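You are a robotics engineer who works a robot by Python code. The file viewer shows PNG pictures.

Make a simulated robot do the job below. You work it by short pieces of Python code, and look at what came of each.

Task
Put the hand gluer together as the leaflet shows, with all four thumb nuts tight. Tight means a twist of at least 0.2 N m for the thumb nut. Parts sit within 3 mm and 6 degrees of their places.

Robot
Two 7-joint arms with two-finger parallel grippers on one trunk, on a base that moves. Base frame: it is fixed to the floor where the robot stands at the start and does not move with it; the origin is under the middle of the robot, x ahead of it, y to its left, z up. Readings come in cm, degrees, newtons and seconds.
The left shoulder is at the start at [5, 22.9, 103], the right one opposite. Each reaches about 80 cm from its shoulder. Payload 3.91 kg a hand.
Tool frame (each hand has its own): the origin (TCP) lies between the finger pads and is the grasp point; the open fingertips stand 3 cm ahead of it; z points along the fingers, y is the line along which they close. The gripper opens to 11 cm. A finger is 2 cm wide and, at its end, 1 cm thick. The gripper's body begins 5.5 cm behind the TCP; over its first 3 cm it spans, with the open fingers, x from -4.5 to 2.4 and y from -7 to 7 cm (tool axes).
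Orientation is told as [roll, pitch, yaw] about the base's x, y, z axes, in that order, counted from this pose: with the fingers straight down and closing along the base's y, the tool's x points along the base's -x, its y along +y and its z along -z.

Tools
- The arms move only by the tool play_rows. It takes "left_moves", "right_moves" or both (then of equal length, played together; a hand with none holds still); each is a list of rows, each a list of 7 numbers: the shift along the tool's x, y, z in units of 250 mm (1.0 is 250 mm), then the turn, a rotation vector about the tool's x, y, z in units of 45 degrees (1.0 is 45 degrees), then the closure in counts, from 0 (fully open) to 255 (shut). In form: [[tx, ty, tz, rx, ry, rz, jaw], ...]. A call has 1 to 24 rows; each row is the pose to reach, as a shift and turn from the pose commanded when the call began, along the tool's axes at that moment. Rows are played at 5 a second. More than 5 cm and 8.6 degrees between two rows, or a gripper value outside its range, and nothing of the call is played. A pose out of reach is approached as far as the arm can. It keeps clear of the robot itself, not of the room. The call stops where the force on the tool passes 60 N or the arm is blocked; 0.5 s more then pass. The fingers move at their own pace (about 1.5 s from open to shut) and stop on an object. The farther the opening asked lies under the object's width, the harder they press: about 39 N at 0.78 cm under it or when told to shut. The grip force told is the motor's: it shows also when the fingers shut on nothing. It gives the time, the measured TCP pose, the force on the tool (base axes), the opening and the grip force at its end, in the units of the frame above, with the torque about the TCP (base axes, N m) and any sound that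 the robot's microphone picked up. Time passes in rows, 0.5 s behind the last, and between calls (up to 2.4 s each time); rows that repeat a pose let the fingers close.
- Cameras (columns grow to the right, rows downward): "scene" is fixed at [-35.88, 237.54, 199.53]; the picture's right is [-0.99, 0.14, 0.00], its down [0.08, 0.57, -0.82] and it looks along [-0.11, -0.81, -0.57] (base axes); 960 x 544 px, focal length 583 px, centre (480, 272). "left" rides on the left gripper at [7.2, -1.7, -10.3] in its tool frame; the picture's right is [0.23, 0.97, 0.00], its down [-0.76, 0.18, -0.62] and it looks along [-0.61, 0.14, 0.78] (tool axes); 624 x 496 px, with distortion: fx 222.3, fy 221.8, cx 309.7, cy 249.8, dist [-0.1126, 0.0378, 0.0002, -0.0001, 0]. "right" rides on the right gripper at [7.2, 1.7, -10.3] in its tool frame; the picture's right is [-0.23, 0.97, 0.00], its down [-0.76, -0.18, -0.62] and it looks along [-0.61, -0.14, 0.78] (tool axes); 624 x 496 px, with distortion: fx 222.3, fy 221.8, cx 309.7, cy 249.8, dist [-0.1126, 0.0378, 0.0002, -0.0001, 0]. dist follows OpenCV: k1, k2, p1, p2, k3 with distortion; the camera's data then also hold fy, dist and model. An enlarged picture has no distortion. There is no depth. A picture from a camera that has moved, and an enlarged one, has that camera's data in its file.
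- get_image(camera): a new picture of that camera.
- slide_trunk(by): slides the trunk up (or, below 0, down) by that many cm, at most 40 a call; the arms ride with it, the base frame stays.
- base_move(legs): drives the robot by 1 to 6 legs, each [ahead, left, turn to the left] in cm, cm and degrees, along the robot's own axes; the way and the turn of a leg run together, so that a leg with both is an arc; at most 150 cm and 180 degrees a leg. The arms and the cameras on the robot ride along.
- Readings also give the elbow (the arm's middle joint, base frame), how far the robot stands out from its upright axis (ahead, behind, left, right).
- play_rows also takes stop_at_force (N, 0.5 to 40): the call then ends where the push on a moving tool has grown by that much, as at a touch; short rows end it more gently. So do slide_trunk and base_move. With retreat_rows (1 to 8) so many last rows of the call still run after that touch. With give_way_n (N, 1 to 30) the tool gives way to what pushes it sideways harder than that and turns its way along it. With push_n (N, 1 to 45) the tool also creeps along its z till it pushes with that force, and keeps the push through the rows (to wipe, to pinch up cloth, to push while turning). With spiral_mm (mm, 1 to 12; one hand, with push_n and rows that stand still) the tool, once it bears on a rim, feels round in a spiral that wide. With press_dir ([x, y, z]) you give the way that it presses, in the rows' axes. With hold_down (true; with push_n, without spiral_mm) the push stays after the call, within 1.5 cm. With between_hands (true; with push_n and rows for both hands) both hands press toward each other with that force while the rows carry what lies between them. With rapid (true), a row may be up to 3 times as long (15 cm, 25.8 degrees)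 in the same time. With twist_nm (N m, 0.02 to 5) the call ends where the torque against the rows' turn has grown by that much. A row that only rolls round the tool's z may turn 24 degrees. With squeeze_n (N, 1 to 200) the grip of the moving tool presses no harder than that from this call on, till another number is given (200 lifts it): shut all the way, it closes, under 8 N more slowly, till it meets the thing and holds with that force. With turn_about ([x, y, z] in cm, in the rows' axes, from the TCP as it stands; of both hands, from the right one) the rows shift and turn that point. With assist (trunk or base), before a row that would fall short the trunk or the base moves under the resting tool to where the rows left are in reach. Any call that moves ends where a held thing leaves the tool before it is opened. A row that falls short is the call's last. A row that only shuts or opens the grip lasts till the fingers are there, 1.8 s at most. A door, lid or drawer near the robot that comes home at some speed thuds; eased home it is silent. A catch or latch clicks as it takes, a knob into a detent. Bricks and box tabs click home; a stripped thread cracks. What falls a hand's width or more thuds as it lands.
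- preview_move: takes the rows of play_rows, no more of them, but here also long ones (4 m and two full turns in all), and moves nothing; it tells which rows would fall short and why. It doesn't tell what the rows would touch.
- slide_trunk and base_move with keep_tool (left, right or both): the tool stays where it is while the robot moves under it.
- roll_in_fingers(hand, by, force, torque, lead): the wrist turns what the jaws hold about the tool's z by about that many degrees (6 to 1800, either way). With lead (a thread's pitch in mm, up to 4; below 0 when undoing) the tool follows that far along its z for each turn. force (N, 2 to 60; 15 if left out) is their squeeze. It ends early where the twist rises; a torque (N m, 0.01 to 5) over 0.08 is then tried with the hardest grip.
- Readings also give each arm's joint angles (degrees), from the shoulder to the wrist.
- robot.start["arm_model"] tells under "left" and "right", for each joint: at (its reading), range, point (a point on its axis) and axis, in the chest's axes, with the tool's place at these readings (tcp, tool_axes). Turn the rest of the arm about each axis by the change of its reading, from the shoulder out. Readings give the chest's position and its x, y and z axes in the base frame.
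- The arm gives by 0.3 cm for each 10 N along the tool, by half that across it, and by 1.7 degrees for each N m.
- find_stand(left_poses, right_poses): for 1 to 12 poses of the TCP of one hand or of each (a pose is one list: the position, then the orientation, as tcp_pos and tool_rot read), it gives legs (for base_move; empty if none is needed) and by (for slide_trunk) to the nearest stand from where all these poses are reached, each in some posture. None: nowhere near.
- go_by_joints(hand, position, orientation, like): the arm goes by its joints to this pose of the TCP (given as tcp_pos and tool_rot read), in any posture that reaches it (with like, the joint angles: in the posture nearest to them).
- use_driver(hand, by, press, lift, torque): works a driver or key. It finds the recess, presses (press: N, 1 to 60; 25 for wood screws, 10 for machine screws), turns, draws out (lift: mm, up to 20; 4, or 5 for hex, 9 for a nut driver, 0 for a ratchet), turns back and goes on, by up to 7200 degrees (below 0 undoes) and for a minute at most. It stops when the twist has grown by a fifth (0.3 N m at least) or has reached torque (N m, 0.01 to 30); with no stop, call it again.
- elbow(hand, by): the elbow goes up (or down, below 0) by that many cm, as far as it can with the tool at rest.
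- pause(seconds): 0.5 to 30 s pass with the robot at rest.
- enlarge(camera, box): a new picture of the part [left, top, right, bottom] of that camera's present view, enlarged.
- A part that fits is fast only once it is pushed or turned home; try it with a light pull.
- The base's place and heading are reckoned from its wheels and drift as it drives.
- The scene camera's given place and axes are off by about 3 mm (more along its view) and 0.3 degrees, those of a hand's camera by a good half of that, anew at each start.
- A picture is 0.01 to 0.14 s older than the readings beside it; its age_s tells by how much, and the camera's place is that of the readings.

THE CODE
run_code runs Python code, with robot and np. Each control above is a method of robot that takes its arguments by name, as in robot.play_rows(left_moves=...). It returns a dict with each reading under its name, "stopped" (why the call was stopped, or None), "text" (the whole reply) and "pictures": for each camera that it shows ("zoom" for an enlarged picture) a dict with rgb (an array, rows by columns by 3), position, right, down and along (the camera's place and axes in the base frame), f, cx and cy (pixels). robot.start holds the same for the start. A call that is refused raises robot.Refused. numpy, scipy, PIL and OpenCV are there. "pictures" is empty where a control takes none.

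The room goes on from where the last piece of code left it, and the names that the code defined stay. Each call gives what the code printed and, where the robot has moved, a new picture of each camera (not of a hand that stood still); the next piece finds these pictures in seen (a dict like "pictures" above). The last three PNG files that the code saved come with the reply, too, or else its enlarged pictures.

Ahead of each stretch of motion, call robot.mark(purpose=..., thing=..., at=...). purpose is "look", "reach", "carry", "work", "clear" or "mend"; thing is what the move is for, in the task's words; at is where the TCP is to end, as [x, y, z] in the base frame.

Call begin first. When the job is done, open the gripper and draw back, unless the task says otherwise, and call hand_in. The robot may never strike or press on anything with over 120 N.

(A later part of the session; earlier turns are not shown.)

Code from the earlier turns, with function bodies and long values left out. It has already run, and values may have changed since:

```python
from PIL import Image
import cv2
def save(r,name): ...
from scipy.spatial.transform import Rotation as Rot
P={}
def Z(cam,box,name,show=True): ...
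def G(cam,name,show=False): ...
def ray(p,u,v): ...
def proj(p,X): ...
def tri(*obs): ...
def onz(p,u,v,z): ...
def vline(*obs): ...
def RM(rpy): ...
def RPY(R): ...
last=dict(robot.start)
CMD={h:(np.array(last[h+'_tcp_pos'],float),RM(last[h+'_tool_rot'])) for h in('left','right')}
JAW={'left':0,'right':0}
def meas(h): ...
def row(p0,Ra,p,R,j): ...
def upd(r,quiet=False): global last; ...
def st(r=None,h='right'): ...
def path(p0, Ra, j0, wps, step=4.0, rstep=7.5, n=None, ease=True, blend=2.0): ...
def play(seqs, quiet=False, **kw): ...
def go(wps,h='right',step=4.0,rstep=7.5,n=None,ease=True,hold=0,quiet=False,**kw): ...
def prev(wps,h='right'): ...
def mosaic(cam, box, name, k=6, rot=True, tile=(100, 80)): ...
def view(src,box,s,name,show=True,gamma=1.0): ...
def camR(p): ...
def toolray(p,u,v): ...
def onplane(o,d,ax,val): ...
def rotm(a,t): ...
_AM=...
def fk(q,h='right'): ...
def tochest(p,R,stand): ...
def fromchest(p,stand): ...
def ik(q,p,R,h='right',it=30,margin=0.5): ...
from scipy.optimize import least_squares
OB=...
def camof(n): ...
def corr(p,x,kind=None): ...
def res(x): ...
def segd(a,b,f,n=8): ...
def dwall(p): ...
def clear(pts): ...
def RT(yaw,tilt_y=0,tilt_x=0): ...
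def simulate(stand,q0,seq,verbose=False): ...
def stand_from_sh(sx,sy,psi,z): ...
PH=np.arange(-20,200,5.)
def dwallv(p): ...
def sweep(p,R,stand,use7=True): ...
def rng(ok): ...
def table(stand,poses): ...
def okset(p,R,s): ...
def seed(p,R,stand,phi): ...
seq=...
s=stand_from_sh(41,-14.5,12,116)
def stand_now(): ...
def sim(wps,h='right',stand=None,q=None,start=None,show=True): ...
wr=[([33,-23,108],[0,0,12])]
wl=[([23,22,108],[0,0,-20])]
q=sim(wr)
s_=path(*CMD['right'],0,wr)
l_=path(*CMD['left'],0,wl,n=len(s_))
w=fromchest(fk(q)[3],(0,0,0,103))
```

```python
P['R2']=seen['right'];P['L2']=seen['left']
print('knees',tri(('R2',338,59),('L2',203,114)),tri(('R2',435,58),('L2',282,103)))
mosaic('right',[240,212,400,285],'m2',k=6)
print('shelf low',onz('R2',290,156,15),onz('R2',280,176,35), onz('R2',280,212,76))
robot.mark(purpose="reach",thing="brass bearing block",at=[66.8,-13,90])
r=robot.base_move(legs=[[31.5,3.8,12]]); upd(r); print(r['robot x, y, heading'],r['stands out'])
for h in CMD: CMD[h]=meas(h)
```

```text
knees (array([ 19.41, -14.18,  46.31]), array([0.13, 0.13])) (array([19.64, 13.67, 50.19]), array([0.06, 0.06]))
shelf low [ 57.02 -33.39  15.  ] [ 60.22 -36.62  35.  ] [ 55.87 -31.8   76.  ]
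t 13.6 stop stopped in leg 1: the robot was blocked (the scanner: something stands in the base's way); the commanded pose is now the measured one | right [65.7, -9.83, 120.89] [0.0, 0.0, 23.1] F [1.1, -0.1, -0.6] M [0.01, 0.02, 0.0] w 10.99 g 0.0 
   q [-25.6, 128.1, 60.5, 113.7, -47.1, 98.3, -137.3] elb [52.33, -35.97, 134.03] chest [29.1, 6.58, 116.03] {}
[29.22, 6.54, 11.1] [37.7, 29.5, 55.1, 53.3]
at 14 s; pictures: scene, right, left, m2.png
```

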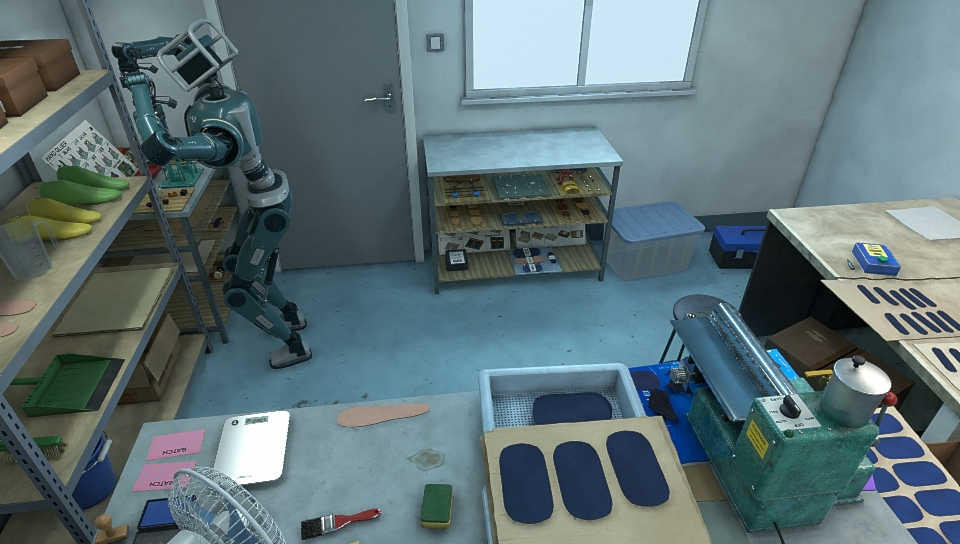

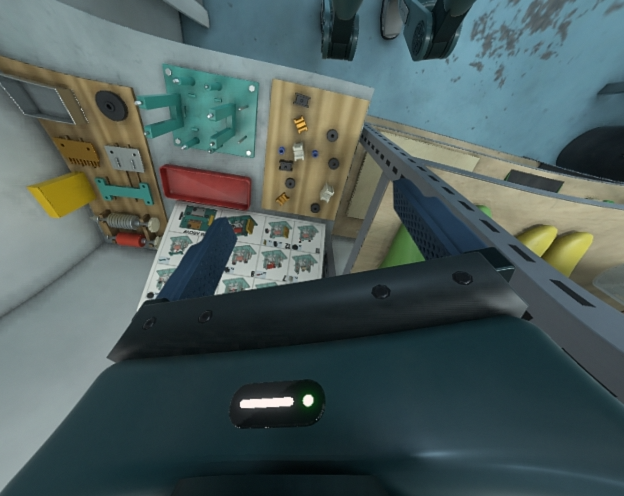

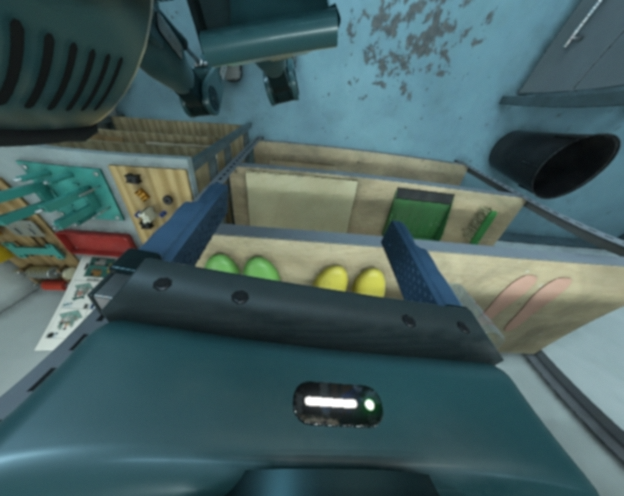

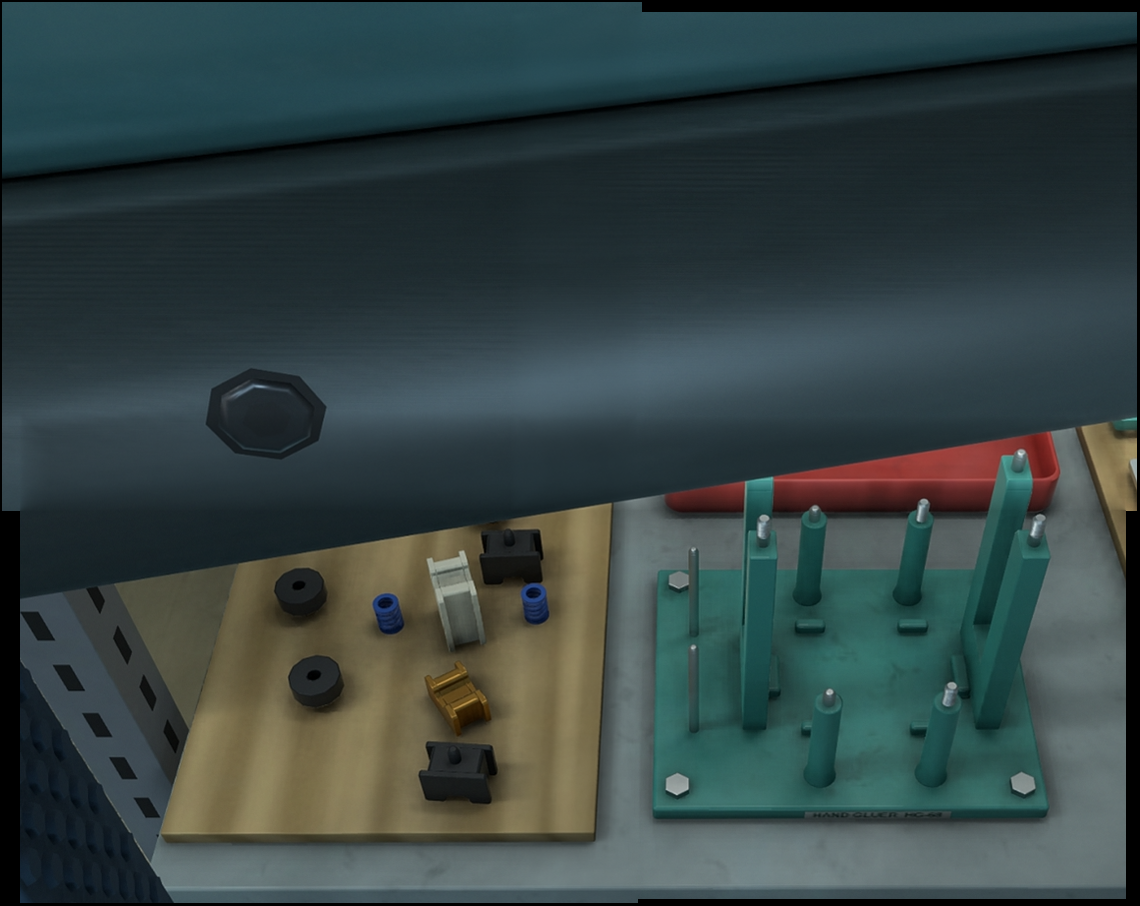

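```python
P['R3']=seen['right']
mosaic('right',[135,58,260,160],'m3',k=6)
mosaic('right',[262,75,360,218],'l3',k=6)
mosaic('right',[0,55,165,250],'r3',k=3.5)
print([P[k]['rgb'].shape for k in('m3','l3','r3')])
```

```text
[(969, 1216, 3), (1352, 1208, 3), (1050, 1001, 3)]
at 14 s; pictures: m3.png, l3.png, r3.png
```

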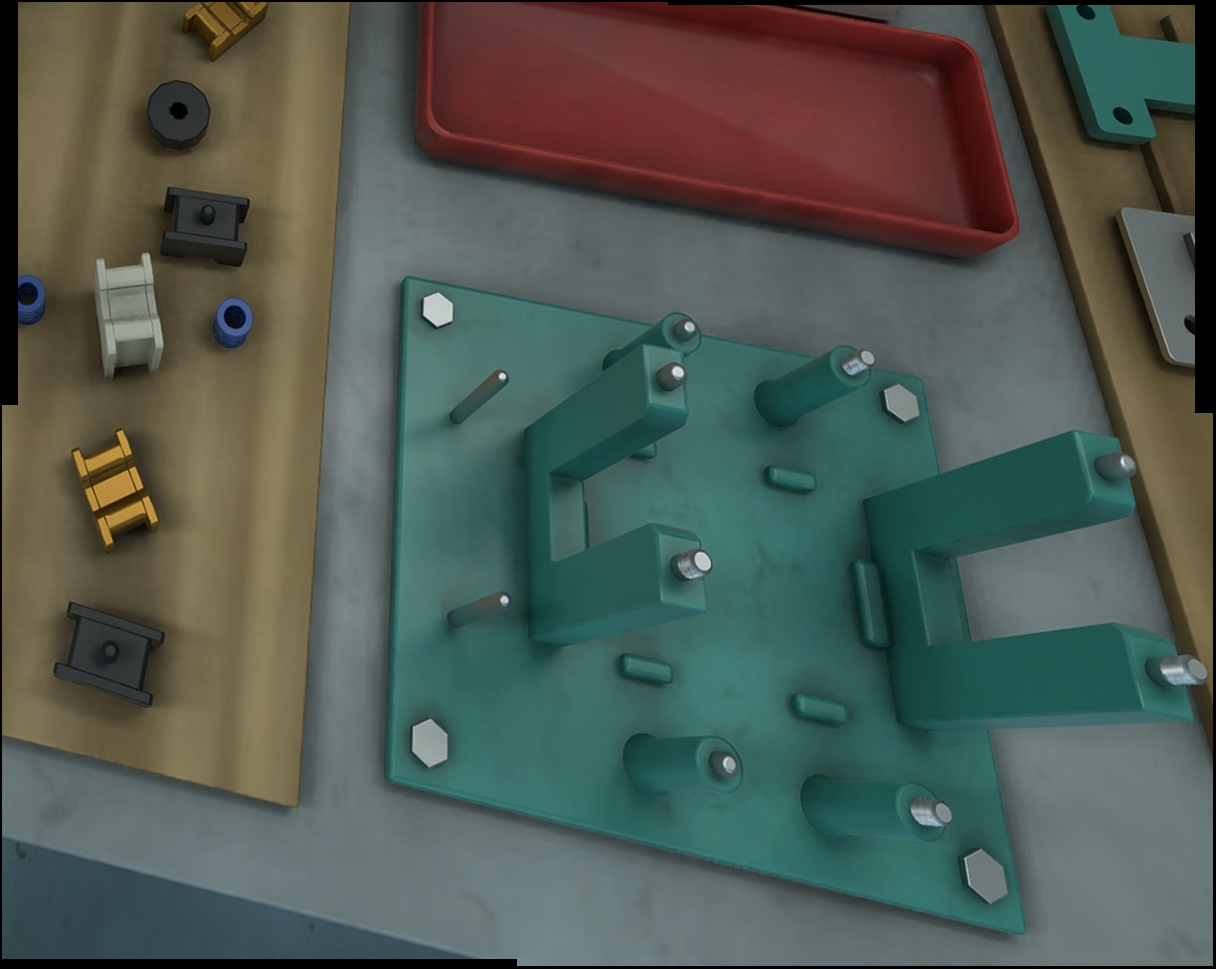

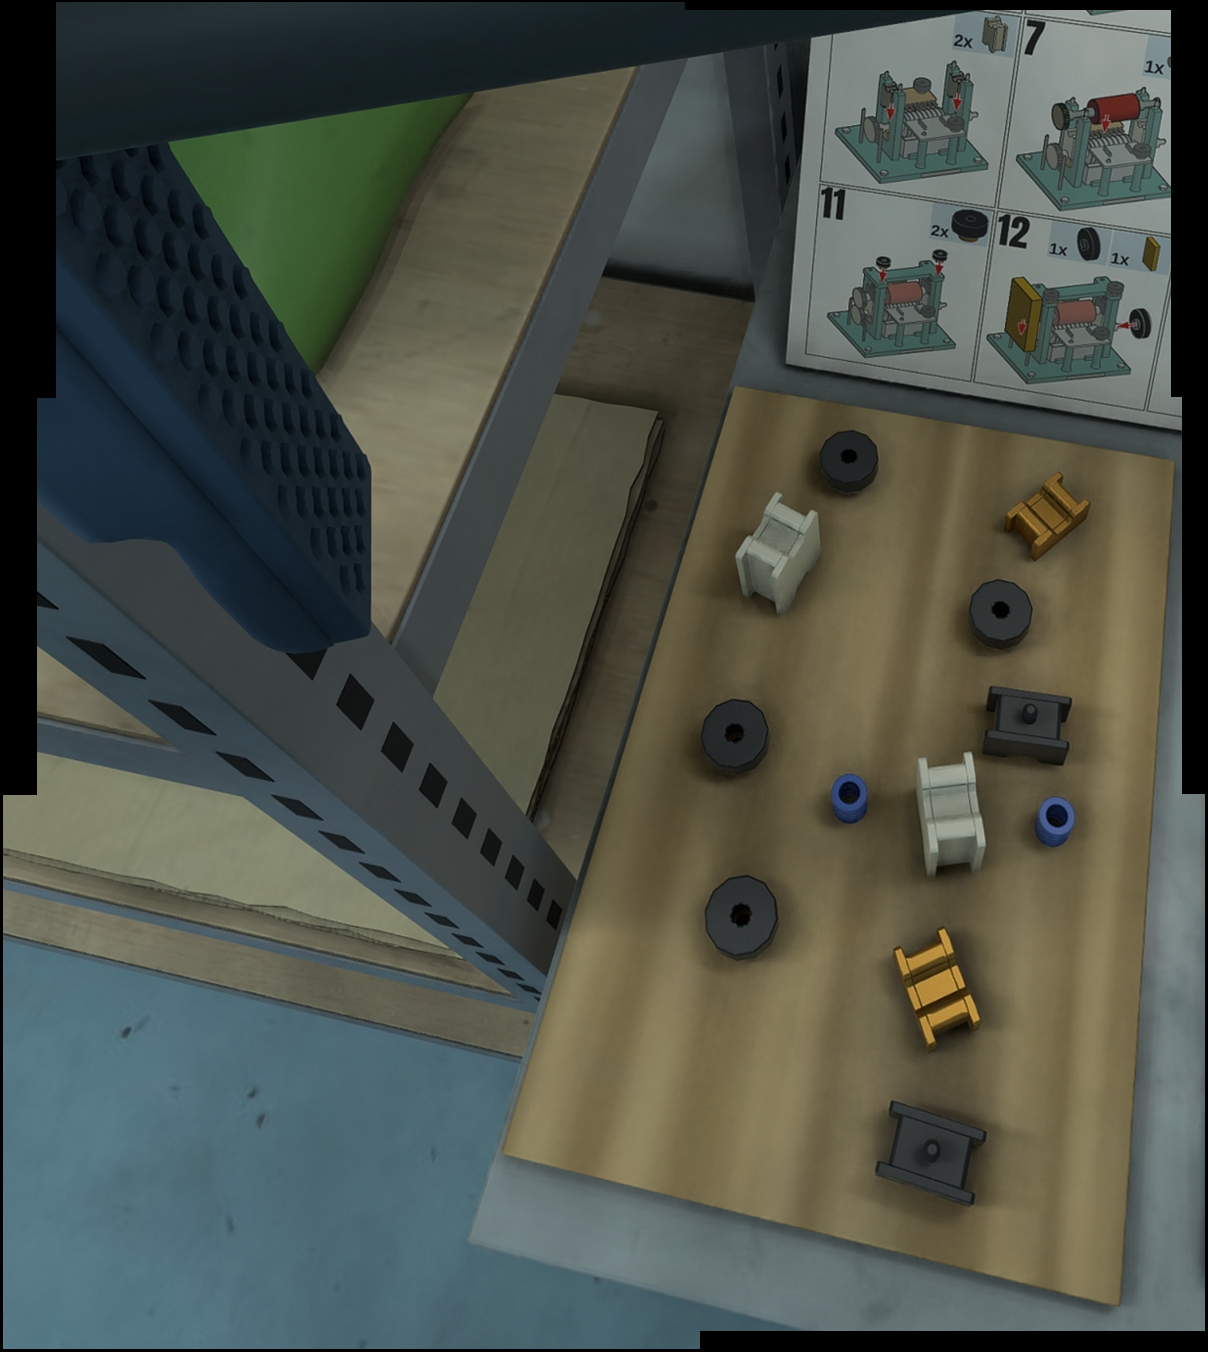

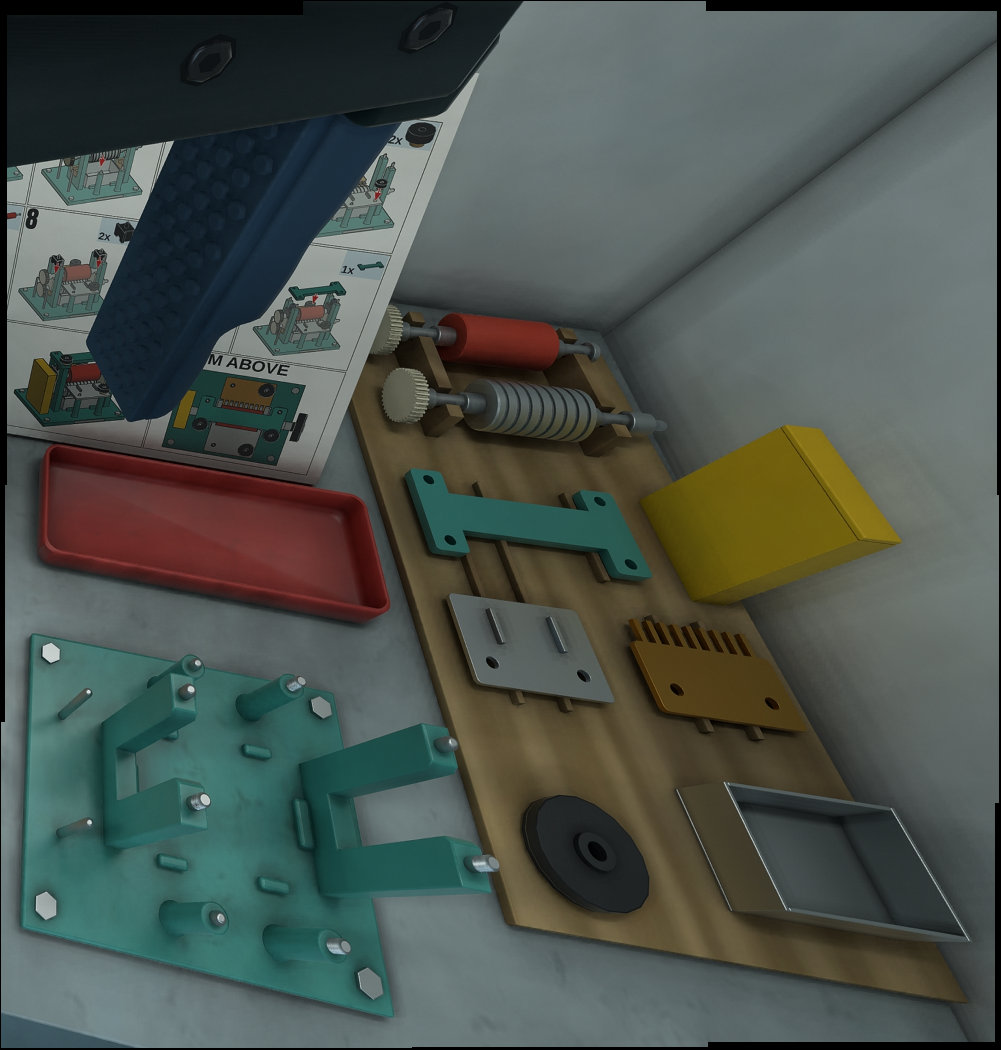

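```python
def add(n,**kw):
    for k,(u,v) in kw.items():
        OB[k]=[o for o in OB.get(k,[]) if o[0]!=n]+[(n,u,v)]
add('m2',studNR=(1038,519),studNL=(764,520),pinFR=(1020,454),sFL=(815,510),sFR=(923,504),sNL=(829,694),sNR=(951,687),gF=(694,550),gN=(694,648),boltFL=(679,580),boltNL=(677,784),boltNR=(1022,783),nut1=(314,675),nut2=(298,585),sprL=(386,599),sprR=(535,590),blkN=(455,750),blkF=(509,534),lbNL=(165,834),lbNR=(595,833))
add('m3',studNR=(1195,671),studNL=(703,563),pinFR=(1128,464),pinFL=(677,372),sFL=(689,327),sFR=(867,357),sNL=(729,764),sNR=(943,812),gF=(502,376),gN=(504,600),boltFL=(437,309),boltNL=(430,742),boltNR=(985,876))
add('pb1',sFR=(484,201))
add('l3',nut1=(741,914),nut2=(734,732),nut3=(1000,609),nut4=(848,456),sprL=(849,789),sprR=(1056,814),blkN=(932,1150),blkF=(1030,709),lbNL=(504,1153),lbNR=(1120,1303),lbFR=(1174,461),lbFL=(736,387))
add('pl1',nut1=(342,1131),nut2=(392,854),nut3=(736,597),nut4=(590,483),sprL=(527,887),sprR=(784,827),blkF=(750,691),lbFR=(940,403),lbFL=(492,459))
add('r3',brFL=(428,479),brFR=(600,501),brNL=(450,540),brNR=(631,564),tabNL=(492,662),tabNR=(584,676),combNL=(677,689),combNR=(772,703),trFL=(726,783),trFR=(892,809),trNR=(969,940),trNL=(788,909),wheel=(597,851),guardTFL=(783,427),guardTNL=(858,541),guardTNR=(900,541))
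add('pr2',brFL=(484,522),tabNL=(716,826),guardTNR=(1124,326)); add('pr3',combNL=(242,312),trFL=(330,396))
EP={}  # picture -> epoch
for n in P: EP[n]=0
for n in('m3','l3','r3','R3'): EP[n]=1
EPOCH=1
def se2(x):
    R=rotm([0,0,1],np.radians(x[2])); c=np.array([68,-32,0.]); return R,c-R@c+[x[0],x[1],0]
def corr2(p,xm,xe=None,xv=None):
    q=corr(p,xm); Rc=camR(q); pos=q['position']
    if xv is not None: pos=pos+xv[:3]; Rc=Rot.from_rotvec(np.radians(xv[3:])).as_matrix()@Rc
    if xe is not None: R,t=se2(xe); Rc=R@Rc; pos=R@pos+t
    q.update(right=Rc[:,0],down=Rc[:,1],along=Rc[:,2],position=pos); return q
def vkey(n): return tuple(np.round(P[n]['position'],2))
def BA(ref=1,show=True,sv=(0.04,0.05)):
    global W,XM,XE,XV
    keys=[k for k in OB if len({vkey(o[0]) for o in OB[k]})>=2]
    names=sorted({o[0] for k in keys for o in OB[k]}); vs=sorted({vkey(n) for n in names if camof(n)!='S'}); eps=sorted({EP[n] for n in names}-{ref})
    X0=np.array([W[k] if k in W else tri(*OB[k])[0] for k in keys])
    byn={n:(np.array([i for i,k in enumerate(keys) for o in OB[k] if o[0]==n]),np.array([o[1:3] for k in keys for o in OB[k] if o[0]==n],float)) for n in names}
    a=18;b=a+3*len(eps);c=b+6*len(vs)
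    def unpack(x): return {'S':x[:6],'R':x[6:12],'L':x[12:18]},dict(zip(eps,x[a:b].reshape(-1,3))),dict(zip(vs,x[b:c].reshape(-1,6))),x[c:].reshape(-1,3)
    def res(x,det=False):
        xm,xe,xv,X=unpack(x); out=[];d={}
        for n in names:
            cm=camof(n); q=corr2(P[n],xm[cm],xe.get(EP[n]),xv.get(vkey(n))); i,uv=byn[n]
            s={'S':0.00025,'R':0.0012,'L':0.004}[cm]*q['f']*(2 if n=='r0' else 1); e=(proj(q,X[i]).T-uv); out.append((e/s).ravel()); d[n]=(i,e,s)
        if det: return d
        out+=[x[:3]/0.3,x[3:6]/0.4,x[6:18]/0.17,x[a:b]/1.0,(x[b:c].reshape(-1,6)/np.repeat(sv,3)).ravel()]
        return np.concatenate(out)
    sol=least_squares(res,np.r_[np.zeros(c),X0.ravel()],loss='soft_l1',max_nfev=40)
    XM,XE,XV,X=unpack(sol.x); W.update(dict(zip(keys,X)))
    C=np.linalg.inv(sol.jac.T@sol.jac)
    if show:
        print('mountR',XM['R'],'+-',np.sqrt(np.diag(C))[6:12],'epochs',XE,'rms',np.sqrt(np.mean(sol.fun**2)).round(2))
        for n,(i,e,s) in res(sol.x,True).items():
            for ii,ee in zip(i,e):
                if np.linalg.norm(ee)/s>2.5: print(' outlier',n,keys[ii],ee)
W={}; BA()
print('; '.join(f'{k} {W[k]}' for k in W))
```

```text
mountR [ 0.02  0.13 -0.04 -0.2   0.02  0.38] +- [0.09 0.09 0.1  0.1  0.09 0.16] epochs {0: array([-0.06, -0.05, -0.11])} rms 0.5
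 outlier m2 sprL [-0.04  5.  ]
 outlier pr2 guardTNL [-2.31  3.43]
 outlier r3 guardTNL [ 2.45 -1.09]
studNR [ 65.48 -37.91  90.93]; studNL [ 65.69 -26.34  90.96]; pinFR [ 70.08 -38.01  90.42]; pinFL [ 70.34 -26.43  90.37]; sFL [ 73.78 -29.57  83.49]; gF [ 71.19 -23.42  83.36]; gN [ 65.   -23.33  83.34]; boltFL [ 74.71 -22.71  77.3 ]; guardTNL [ 85.76 -65.81  87.91]; guardTFL [ 93.12 -65.62  88.02]; guardBNL [ 86.03 -66.12  76.78]; brNR [ 87.14 -61.53  78.31]; brFR [ 91.79 -61.45  78.29]; brNL [ 86.81 -49.87  78.33]; tabNR [ 79.02 -55.7   77.92]; combNR [ 79.38 -66.62  77.83]; trNL [ 67.92 -59.72  79.95]; trNR [ 68.11 -67.68  80.25]; trFR [ 73.77 -67.78  80.02]; wheel [ 69.15 -52.09  78.6 ]; boardNL [ 65.17 -47.73  76.71]; boltNR [ 61.21 -39.06  77.3 ]; boltNL [ 61.53 -22.47  77.28]; sNR [ 62.09 -34.8   83.88]; sNL [ 62.17 -29.38  83.43]; sFR [ 73.72 -35.    83.86]; nut1 [67.56 -4.37 78.53]; nut2 [73.63 -2.62 78.55]; sprL [72.35 -7.34 78.44]; sprR [ 72.86 -15.08  78.53]; blkN [ 61.94 -12.06  79.81]; blkF [ 76.11 -13.64  79.71]; lbNL [59.57  1.86 76.7 ]; lbNR [ 59.27 -18.53  76.6 ]; nut3 [ 80.23 -12.06  78.54]; nut4 [85.98 -4.69 78.52]; lbFR [ 89.28 -19.02  76.59]; lbFL [89.47  1.38 76.81]; brFL [ 91.46 -49.77  78.27]; tabNL [ 78.94 -50.37  77.81]; combNL [ 79.27 -61.26  77.76]; trFL [ 73.55 -59.51  79.91]; guardTNR [ 86.05 -67.93  87.96]
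at 14 s; pictures: none, as the robot has not moved
```

```python
def C(n):
    p=P[n]
    return corr2(p,XM[camof(n)],XE.get(EP.get(n,EPOCH)),XV.get(vkey(n)))
def zz(n,pp,z): 
    p=C(n); return np.array([onz(p,u,v,z) for u,v in pp])
def rect(n,pp,z):
    X=zz(n,pp,z)[:,:2]; c=X.mean(0); d=(X[0]-X[3])+(X[1]-X[2])  # 0,1 one end; 2,3 other (cyclic)
    print('rect',c,'yaw %.1f'%np.degrees(np.arctan2(d[1],d[0])),'len %.2f'%(np.linalg.norm(d)/2),'wid %.2f'%(np.linalg.norm(X[0]-X[1]+X[3]-X[2])/2)); return c
rect('l3',[(947,929),(893,950),(929,1041),(981,1019)],78.1)
rect('m2',[(464,665),(425,678),(452,716),(490,702)],78.1)
s=stand_now(); tgt=([66.6,-13,90],RT(38)); print(s, table(s,[('pre',*tgt)]))
q1=seed(*tgt,s,72); q0=np.array(last['right_joint angles']); print(q1)
for t in np.linspace(0,1,7):
    p,R,_,pp=fk(q0+(q1-q0)*t); w=fromchest(pp,s); print(fromchest(p,s),RPY(rotm([0,0,1],np.radians(s[2]))@R).round(0),w[3].round(0),w[5].round(0),round(clear(w),1))
```

```text
rect [ 66.72 -11.54] yaw 32.7 len 2.96 wid 1.96
rect [ 66.84 -11.55] yaw 32.7 len 2.85 wid 2.02
(29.1, 6.58, np.float64(10.964950581630243), 116.03) pre:60..115 /B115..145 
[  32.16   61.44  -39.82  130.5  -111.08  102.21 -151.77]
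[ 65.81  -9.67 120.84] [ 0. -0. 23.] [ 52. -36. 134.] [ 66. -10. 140.] 9.7
[ 68.24 -17.9  117.23] [-2. -2. 14.] [ 49. -40. 130.] [ 67. -17. 136.] 9.6
[ 68.72 -23.81 111.76] [-2. -1.  9.] [ 47. -43. 125.] [ 68. -23. 131.] 6.4
[ 68.34 -26.1  105.11] [-1.  1.  9.] [ 46. -45. 119.] [ 69. -26. 124.] 4.9
[ 67.84 -24.52  98.55] [ 0.  3. 14.] [ 47. -45. 113.] [ 69. -24. 118.] 5.2
[ 67.36 -19.75  93.29] [ 1.  2. 24.] [ 49. -43. 107.] [ 68. -20. 112.] 7.4
[ 66.62 -12.99  90.  ] [ 0. -0. 38.] [ 53. -39. 103.] [ 67. -13. 109.] 11.7
at 14 s; pictures: none, as the robot has not moved
```

```python
tgt=([66.8,-12,96],RT(32)); print(table(s,[('pre',*tgt)]))
q1=seed(*tgt,s,80); print(q1); ok=True
for t in np.linspace(0,1,7):
    p,R,_,pp=fk(q0+(q1-q0)*t); w=fromchest(pp,s); print(fromchest(p,s),round(clear(w),1)); ok&=clear(w)>2
if ok:
    robot.mark(purpose="reach",thing="brass bearing block",at=[66.8,-11.5,80.3])
    r=robot.go_by_joints(hand='right',position=tgt[0],orientation=[0,0,32],like=[float(x) for x in q1]); upd(r); CMD['right']=meas('right')
```

```text
pre:65..115 /B105..140 
[  64.     66.93  -63.3   131.75  -95.75   98.45 -138.98]
[ 65.81  -9.67 120.84] 9.7
[ 67.47 -17.97 118.24] 9.4
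[ 67.52 -23.47 113.59] 6.3
[ 67.28 -24.84 107.76] 4.8
[ 67.28 -22.31 102.32] 5.0
[ 67.23 -17.34  98.36] 7.6
[ 66.79 -11.99  96.  ] 12.0
t 17.6 stop None | right [66.78, -11.87, 95.97] [0.0, -0.1, 32.1] F [-0.5, 0.6, -0.8] M [0.0, 0.0, -0.02] w 10.99 g 0.1 
   q [61.2, 66.2, -60.1, 131.7, -96.5, 99.7, -139.2] elb [56.58, -39.93, 109.87] chest [29.11, 6.58, 116.05] {}
at 18 s; pictures: scene, right
```

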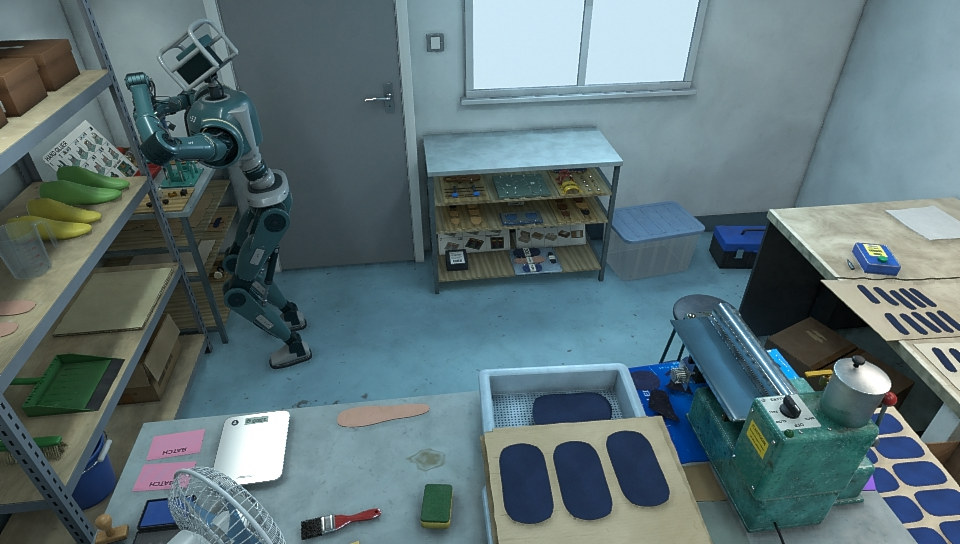

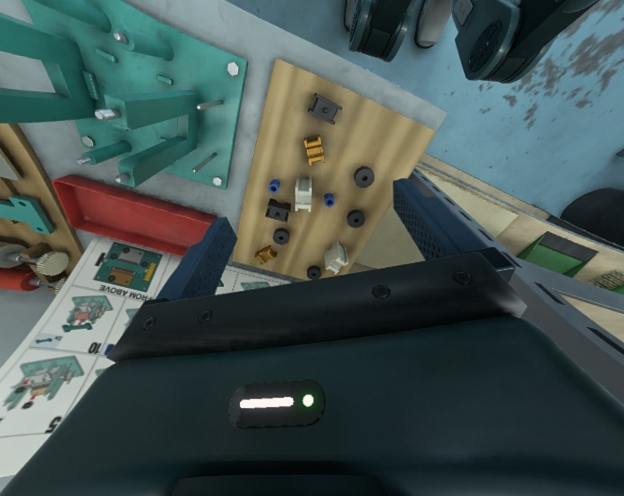

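```python
def look(X,half,name,size=700,cam='right',gamma=0.8,show=True,asp=1.0,k=6):
    g=G(cam,'_g'); EP['_g']=EPOCH; X=np.array(X,float); gc=C('_g'); uv=proj(gc,X); dist=np.linalg.norm(X-gc['position'])
    hp=half/dist*g['f']*1.15
    if cam=='scene':
        hp=max(hp,45); p=Z(cam,[uv[0]-hp*1.77,uv[1]-hp,uv[0]+hp*1.77,uv[1]+hp],name,False)
    elif hp*asp<=52 and hp<=41:
        x0=np.clip(uv[0]-52,0,520);y0=np.clip(uv[1]-41,0,414); p=dict(Z(cam,[x0,y0,x0+104,y0+82],name,False))
        H,Wd=p['rgb'].shape[:2]; p.update(rgb=p['rgb'][::-1,::-1].copy(),cx=Wd-1-p['cx'],cy=H-1-p['cy'],right=-p['right'],down=-p['down']); P[name]=p
    else:
        import os
        b=[max(0,uv[0]-hp*asp),max(0,uv[1]-hp),min(624,uv[0]+hp*asp-20),min(496,uv[1]+hp-16)]
        mosaic(cam,b,name,k=k); os.remove(name+'.png')
    EP[name]=EPOCH; q=C(name); c=proj(q,X); h=half*q['f']/((X-q['position'])@q['along'])
    view(name,[c[0]-h*asp,c[1]-h,c[0]+h*asp,c[1]+h],size/(2*h*asp),name,show,gamma)
    return P[name]
_corr0=corr
def corr(p,x,kind=None):
    # mount correction, aware of pictures turned by 180 deg
    if p.get('flip'):
        x=np.array(x)*[-1,-1,1,-1,-1,1]
    return _corr0(p,x)
def isflip(p): return p['position'][1]<200 and p['down'][2]<0
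for n,p in P.items(): p['flip']=isflip(p)
_mos=mosaic
def corr(p,x,kind=None):
    if isflip(p): x=np.array(x)*[-1,-1,1,-1,-1,1]
    return _corr0(p,x)
print([n for n in P if isflip(P[n])])
look([66.8,-11.5,77.6],2.6,'b4')
look([67.9,-31,85],10,'m4',size=1100,k=4)
look([77,-9,78],11,'l4',size=1000)
```

```text
['leaf', 'pr1', 'pb1', 'pl1', 'pr2', 'pr3', 'm2', 'm3', 'l3', 'r3']
at 18 s; pictures: b4.png, m4.png, l4.png
```

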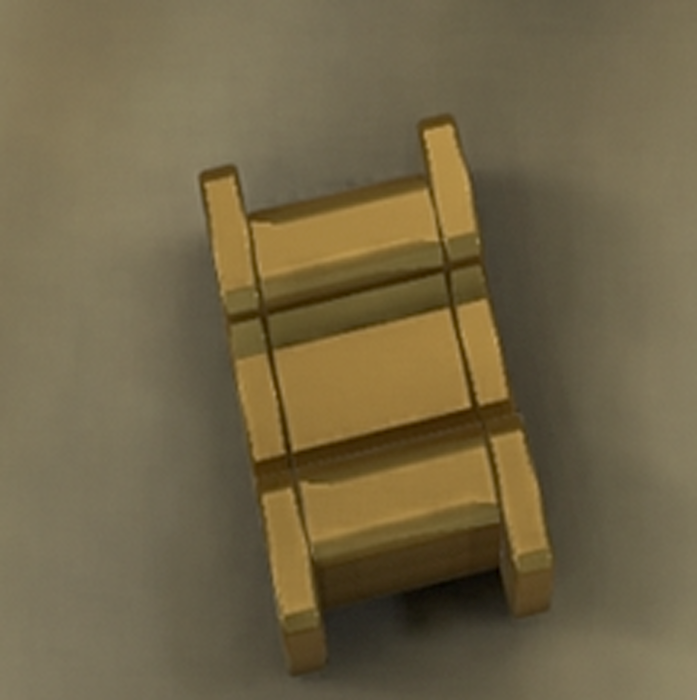

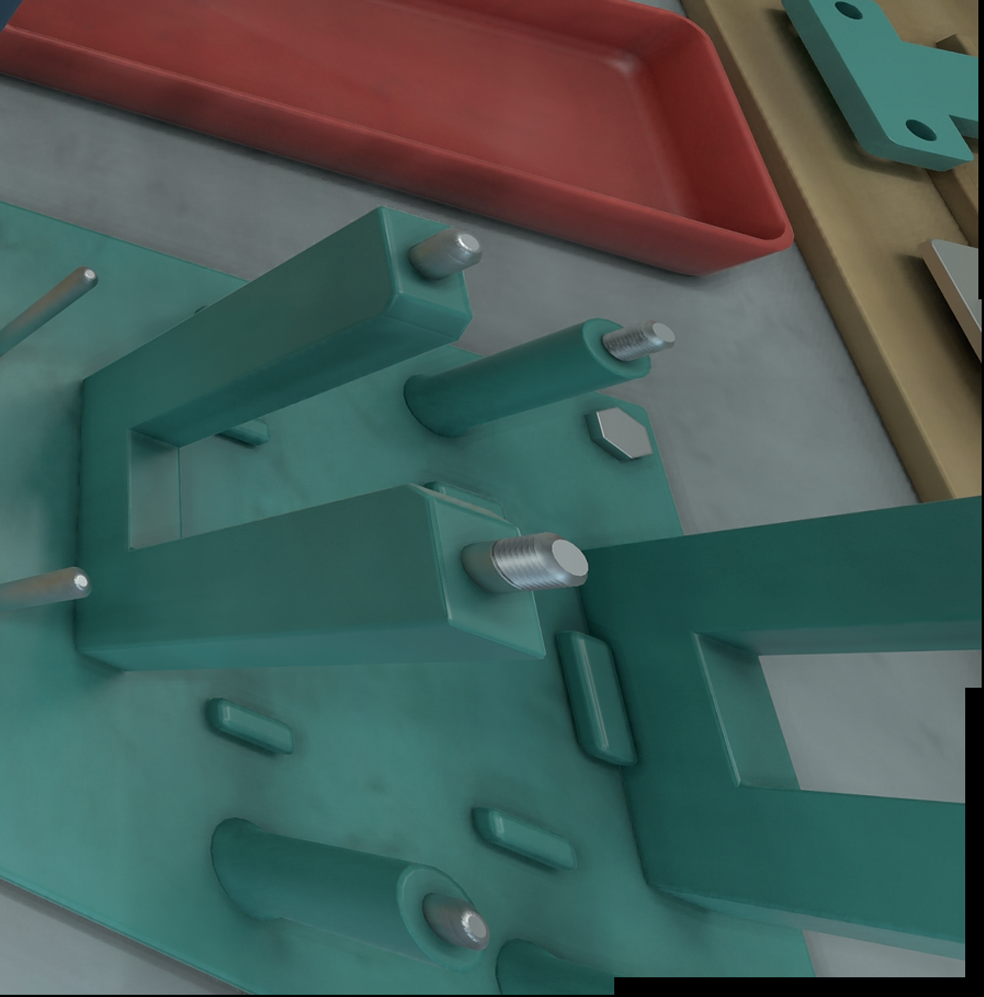

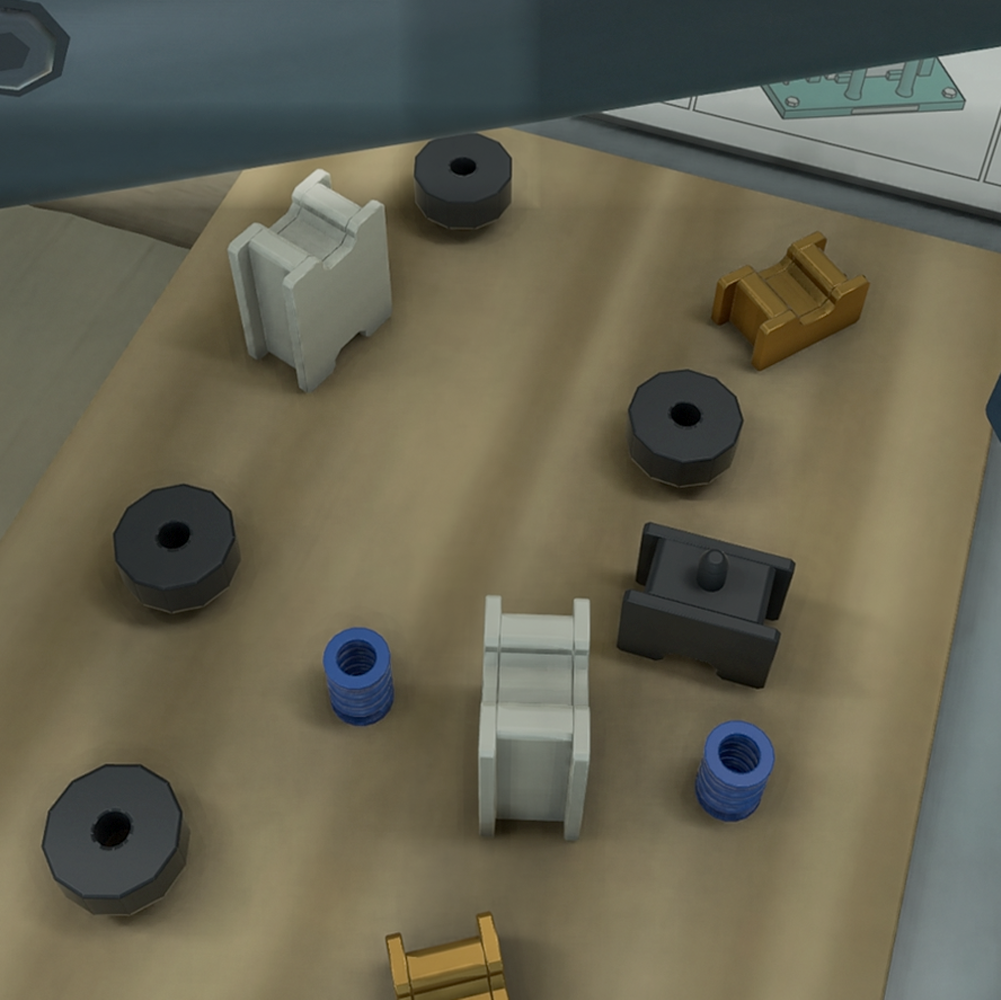

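```python
add('m4',studNL=(569,559),pinFL=(466,243),sFR=(662,334),sNL=(474,929),gF=(89,275),gN=(81,580),boltFR=(625,433),brNL=(921,130),brFL=(849,10),sbLF=(131,430),sbLN=(130,548),sbRF=(694,633),sbRN=(738,784),ptNo=(448,622),ptNi=(543,657),ptFo=(383,207))
add('m3',boltFR=(902,403),sbLF=(551,473),sbLN=(551,560),sbRF=(913,550),sbRN=(933,646),ptNo=(661,604),ptNi=(706,611),ptFo=(643,345),brNL=(1122,115),brFL=(1085,12))
add('l4',nut1=(111,829),nut2=(174,534),nut3=(684,413),nut4=(462,166),sprL=(356,657),sprR=(739,753),blkF=(713,556))
add('m2',sprL=(386,601))
add('b4',bA=(457,117),bB=(199,170),bC=(286,624),bD=(552,560)); add('l3',bA=(947,929),bB=(893,950),bC=(927,1042),bD=(981,1020)); add('m2',bA=(464,665),bB=(425,678),bC=(452,716),bD=(490,702))
BA()
for k in 'studNR studNL pinFR pinFL sFL sFR sNL sNR gF gN sbLF sbLN sbRF sbRN ptNo ptNi ptFo bA bB bC bD nut1 nut2 nut3 nut4 sprL sprR blkF lbNR lbFR'.split(): print(k,W[k],end='; ')
```

```text
mountR [ 0.05 -0.09  0.04  0.1  -0.06  0.4 ] +- [0.09 0.08 0.09 0.18 0.12 0.13] epochs {0: array([-0.18, -0.08, -0.19])} rms 0.52
 outlier r3 guardTNL [ 2.72 -1.14]
studNR [ 65.31 -37.96  90.86]; studNL [ 65.55 -26.39  90.87]; pinFR [ 69.91 -38.06  90.35]; pinFL [ 70.18 -26.49  90.3 ]; sFL [ 73.6  -29.62  83.43]; sFR [ 73.5  -35.04  83.85]; sNL [ 61.98 -29.41  83.4 ]; sNR [ 61.91 -34.82  83.83]; gF [ 71.03 -23.48  83.32]; gN [ 64.85 -23.37  83.29]; sbLF [ 69.28 -26.03  79.47]; sbLN [ 66.66 -25.88  79.63]; sbRF [ 69.03 -37.6   79.51]; sbRN [ 66.47 -37.8   79.22]; ptNo [ 64.72 -25.82  89.31]; ptNi [ 64.71 -26.95  89.33]; ptFo [ 70.99 -25.91  89.44]; bA [ 68.39 -11.6   78.03]; bB [67.34 -9.9  78.3 ]; bC [ 64.7  -11.57  78.5 ]; bD [ 65.72 -13.2   78.27]; nut1 [67.41 -4.42 78.52]; nut2 [73.48 -2.68 78.54]; nut3 [ 80.06 -12.11  78.53]; nut4 [85.79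 -4.77 78.53]; sprL [72.18 -7.38 78.41]; sprR [ 72.7  -15.11  78.46]; blkF [ 76.01 -13.66  79.62]; lbNR [ 59.11 -18.55  76.59]; lbFR [ 89.07 -19.08  76.57];
at 18 s; pictures: none, as the robot has not moved
```

```python
def J(w): return float(np.clip(255*(1-w/11.0),0,255))
def move(segs,h='right',quiet=False,**kw):
    # segs: list of dict(w=[waypoints],step,rstep,jaw,hold); jaw is set from the segment's first row
    p,R=CMD[h]; j=JAW[h]; s=[]
    for g in segs:
        if g.get('jaw') is not None: j=g['jaw']
        if g.get('w'):
            q=path(p,R,j,g['w'],g.get('step',4.0),g.get('rstep',7.5),g.get('n'),g.get('ease',True)); s+=q; p,R,j=q[-1]
        else: s.append((p,R,j))
        s+=[(p,R,j)]*g.get('hold',0)
    return play({h:s},quiet,**kw)
def S(*w,**k): return dict(w=list(w),**k)
c=rect('b4',[(457,117),(199,170),(286,624),(552,560)],78.3)
gz=80.4
sim([([c[0],c[1],gz],RT(32))])
r=move([S(([c[0],c[1],gz+2],RT(32)),jaw=J(3.2),step=3.0),S(([c[0],c[1],gz],),step=1.0,ease=False)])
look([c[0],c[1],77.8],3.0,'b5')
```

```text
rect [ 66.54 -11.56] yaw 31.9 len 3.12 wid 1.93
  sim clear  11.6 err  0.0 [  44.   62.  -73.  122. -120.   81. -142.] [ 55. -39. 105.]
t 19.7 stop None | right [66.48, -11.54, 80.39] [-0.1, 0.1, 32.0] F [0.6, 0.5, -0.2] M [0.02, 0.01, 0.01] w 3.24 g 0.0 
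   q [45.1, 62.3, -73.4, 122.1, -119.7, 80.8, -141.8] elb [54.97, -38.74, 105.33] chest [29.03, 6.47, 116.25] {}
at 20 s; pictures: scene, right, b5.png
```

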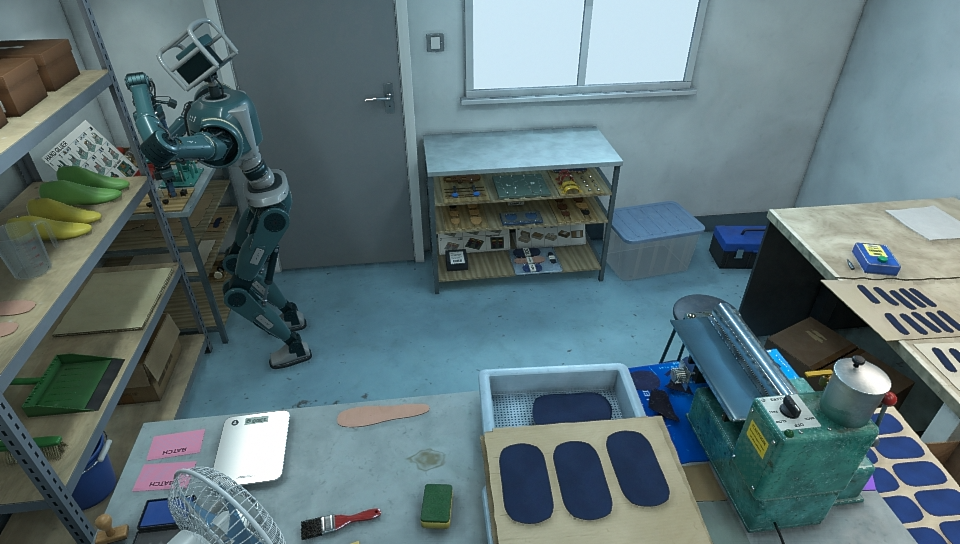

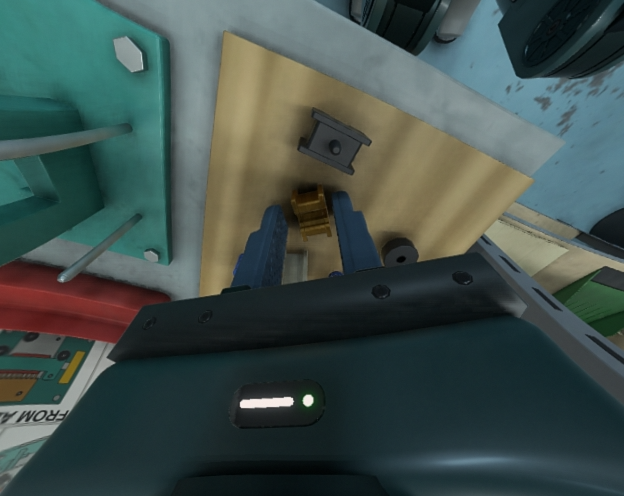

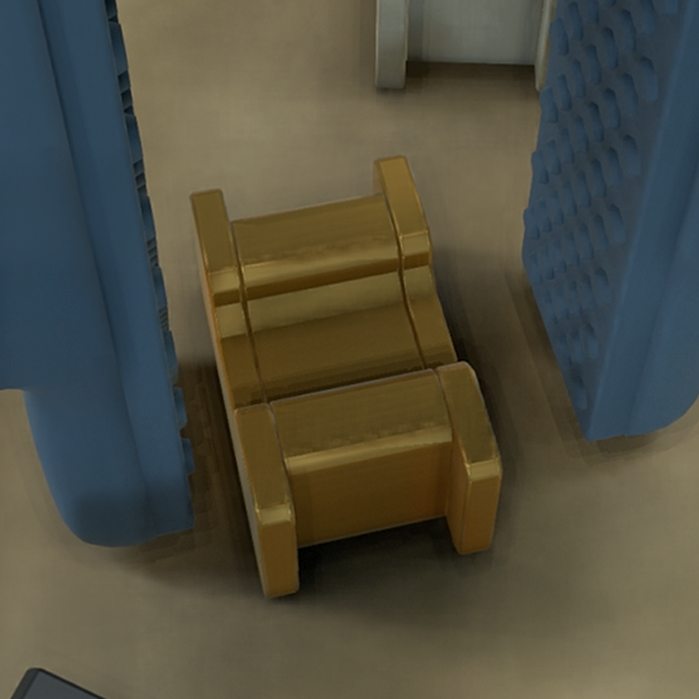

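```python
MR=np.array([[-0.2261,-0.7606,-0.6086],[0.9741,-0.1766,-0.1412],[0.0,-0.6248,0.7809]]); MR=Rot.from_matrix(MR).as_matrix(); MT=np.array([7.2,1.67,-10.33])
def toolpose(n):
    p=P[n]; Rc=camR(p)
    if isflip(p): Rc=Rc*[-1,-1,1]
    R=Rc@MR.T; return p['position']-R@MT,R
def tcam(n):
    # the picture's camera in the tool frame, with the mount correction
    p=dict(P[n]); Rc=MR@Rot.from_rotvec(np.radians(XM['R'][:3])).as_matrix(); pos=MT+MR@XM['R'][3:6]
    if isflip(p): Rc=Rc*[-1,-1,1]
    p.update(right=Rc[:,0],down=Rc[:,1],along=Rc[:,2],position=pos); return p
def tp(n,u,v,ax,val): return onplane(*ray(tcam(n),u,v),ax,val)
pp,RR=toolpose('b5'); print(pp,RPY(RR),CMD['right'][0]); print(MT+MR@XM['R'][3:6])
print(tp('b5',186,527,0,1.0),tp('b5',590,440,0,1.0),tp('b5',186,527,2,3.0),tp('b5',590,440,2,3.0),tp('b5',522,250,2,3.0))
rect('b5',[(408,156),(190,192),(257,511),(502,462)],78.3)
print([tp('b5',u,v,2,2.1) for u,v in [(408,156),(190,192),(257,511),(502,462)]])
print(zz('b5',[(263,599),(492,550)],76.6))
print('core',zz('b5',[(232,222),(384,195),(285,460),(451,428)],78.3))
```

```text
[ 66.49 -11.73  80.49] [ 0.05  0.15 32.07] [ 66.54 -11.56  80.4 ]
[ 6.98  1.72 -9.98]
[1.   1.75 2.98] [ 1.   -1.7   2.99] [0.99 1.75 3.  ] [ 1.  -1.7  3. ] [-0.97 -1.69  3.  ]
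rect [ 66.5  -11.46] yaw 32.0 len 3.07 wid 1.96
[array([-1.61, -0.75,  2.1 ]), array([-1.66,  1.2 ,  2.1 ]), array([1.4, 1.2, 2.1]), array([ 1.44, -0.74,  2.1 ])]
[[ 64.67 -11.42  76.6 ]
 [ 65.72 -13.14  76.6 ]]
core [[ 67.13 -10.27  78.3 ]
 [ 67.83 -11.43  78.3 ]
 [ 65.17 -11.49  78.3 ]
 [ 65.86 -12.65  78.3 ]]
at 20 s; pictures: none, as the robot has not moved
```

```python
def grip(j=255,sq=None,h='right',hold=0,quiet=False):
    kw={} if sq is None else dict(squeeze_n=sq)
    return play({h:[(*CMD[h],j)]*(1+hold)},quiet,**kw)
YAW=-1.2
grip(255,20)
robot.mark(purpose="carry",thing="brass bearing block",at=[67.8,-26.4,85.7])
w=[([66.6,-12.5,86],RT(30)),([67.4,-20,94.2],RT(10)),([67.76,-26.44,94.2],RT(YAW))]
sim(w)
r=move([S(*w,step=3.5)])
look([67.87,-26.44,90],3.6,'h1',size=900)
```

```text
t 20.9 stop None | right [66.53, -11.81, 80.36] [-0.1, 0.1, 32.0] F [0.0, -0.4, -0.4] M [-0.02, -0.03, -0.01] w 1.93 g 18.8 
   q [45.0, 62.5, -73.4, 122.2, -119.7, 80.6, -141.9] elb [54.88, -38.98, 105.53] chest [29.03, 6.47, 116.25] {}
  sim clear  11.7 err  0.0 [  50.   66.  -69.  128. -112.   86. -140.] [ 55. -40. 108.]
  sim clear   6.1 err  0.0 [  55.   83.  -60.  129.  -96.   89. -133.] [ 49. -44. 114.]
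  sim clear   4.4 err  0.0 [  53.   93.  -61.  125.  -93.   83. -135.] [ 45. -45. 117.]
t 22.8 stop None | right [67.93, -26.56, 94.44] [-0.2, 0.2, -1.6] F [-0.8, -0.5, -0.8] M [0.03, 0.02, -0.03] w 1.93 g 19.0 
   q [52.7, 93.1, -59.6, 124.4, -92.3, 83.6, -135.5] elb [44.73, -45.34, 116.77] chest [29.03, 6.46, 116.25] {}
at 23 s; pictures: scene, right, h1.png
```

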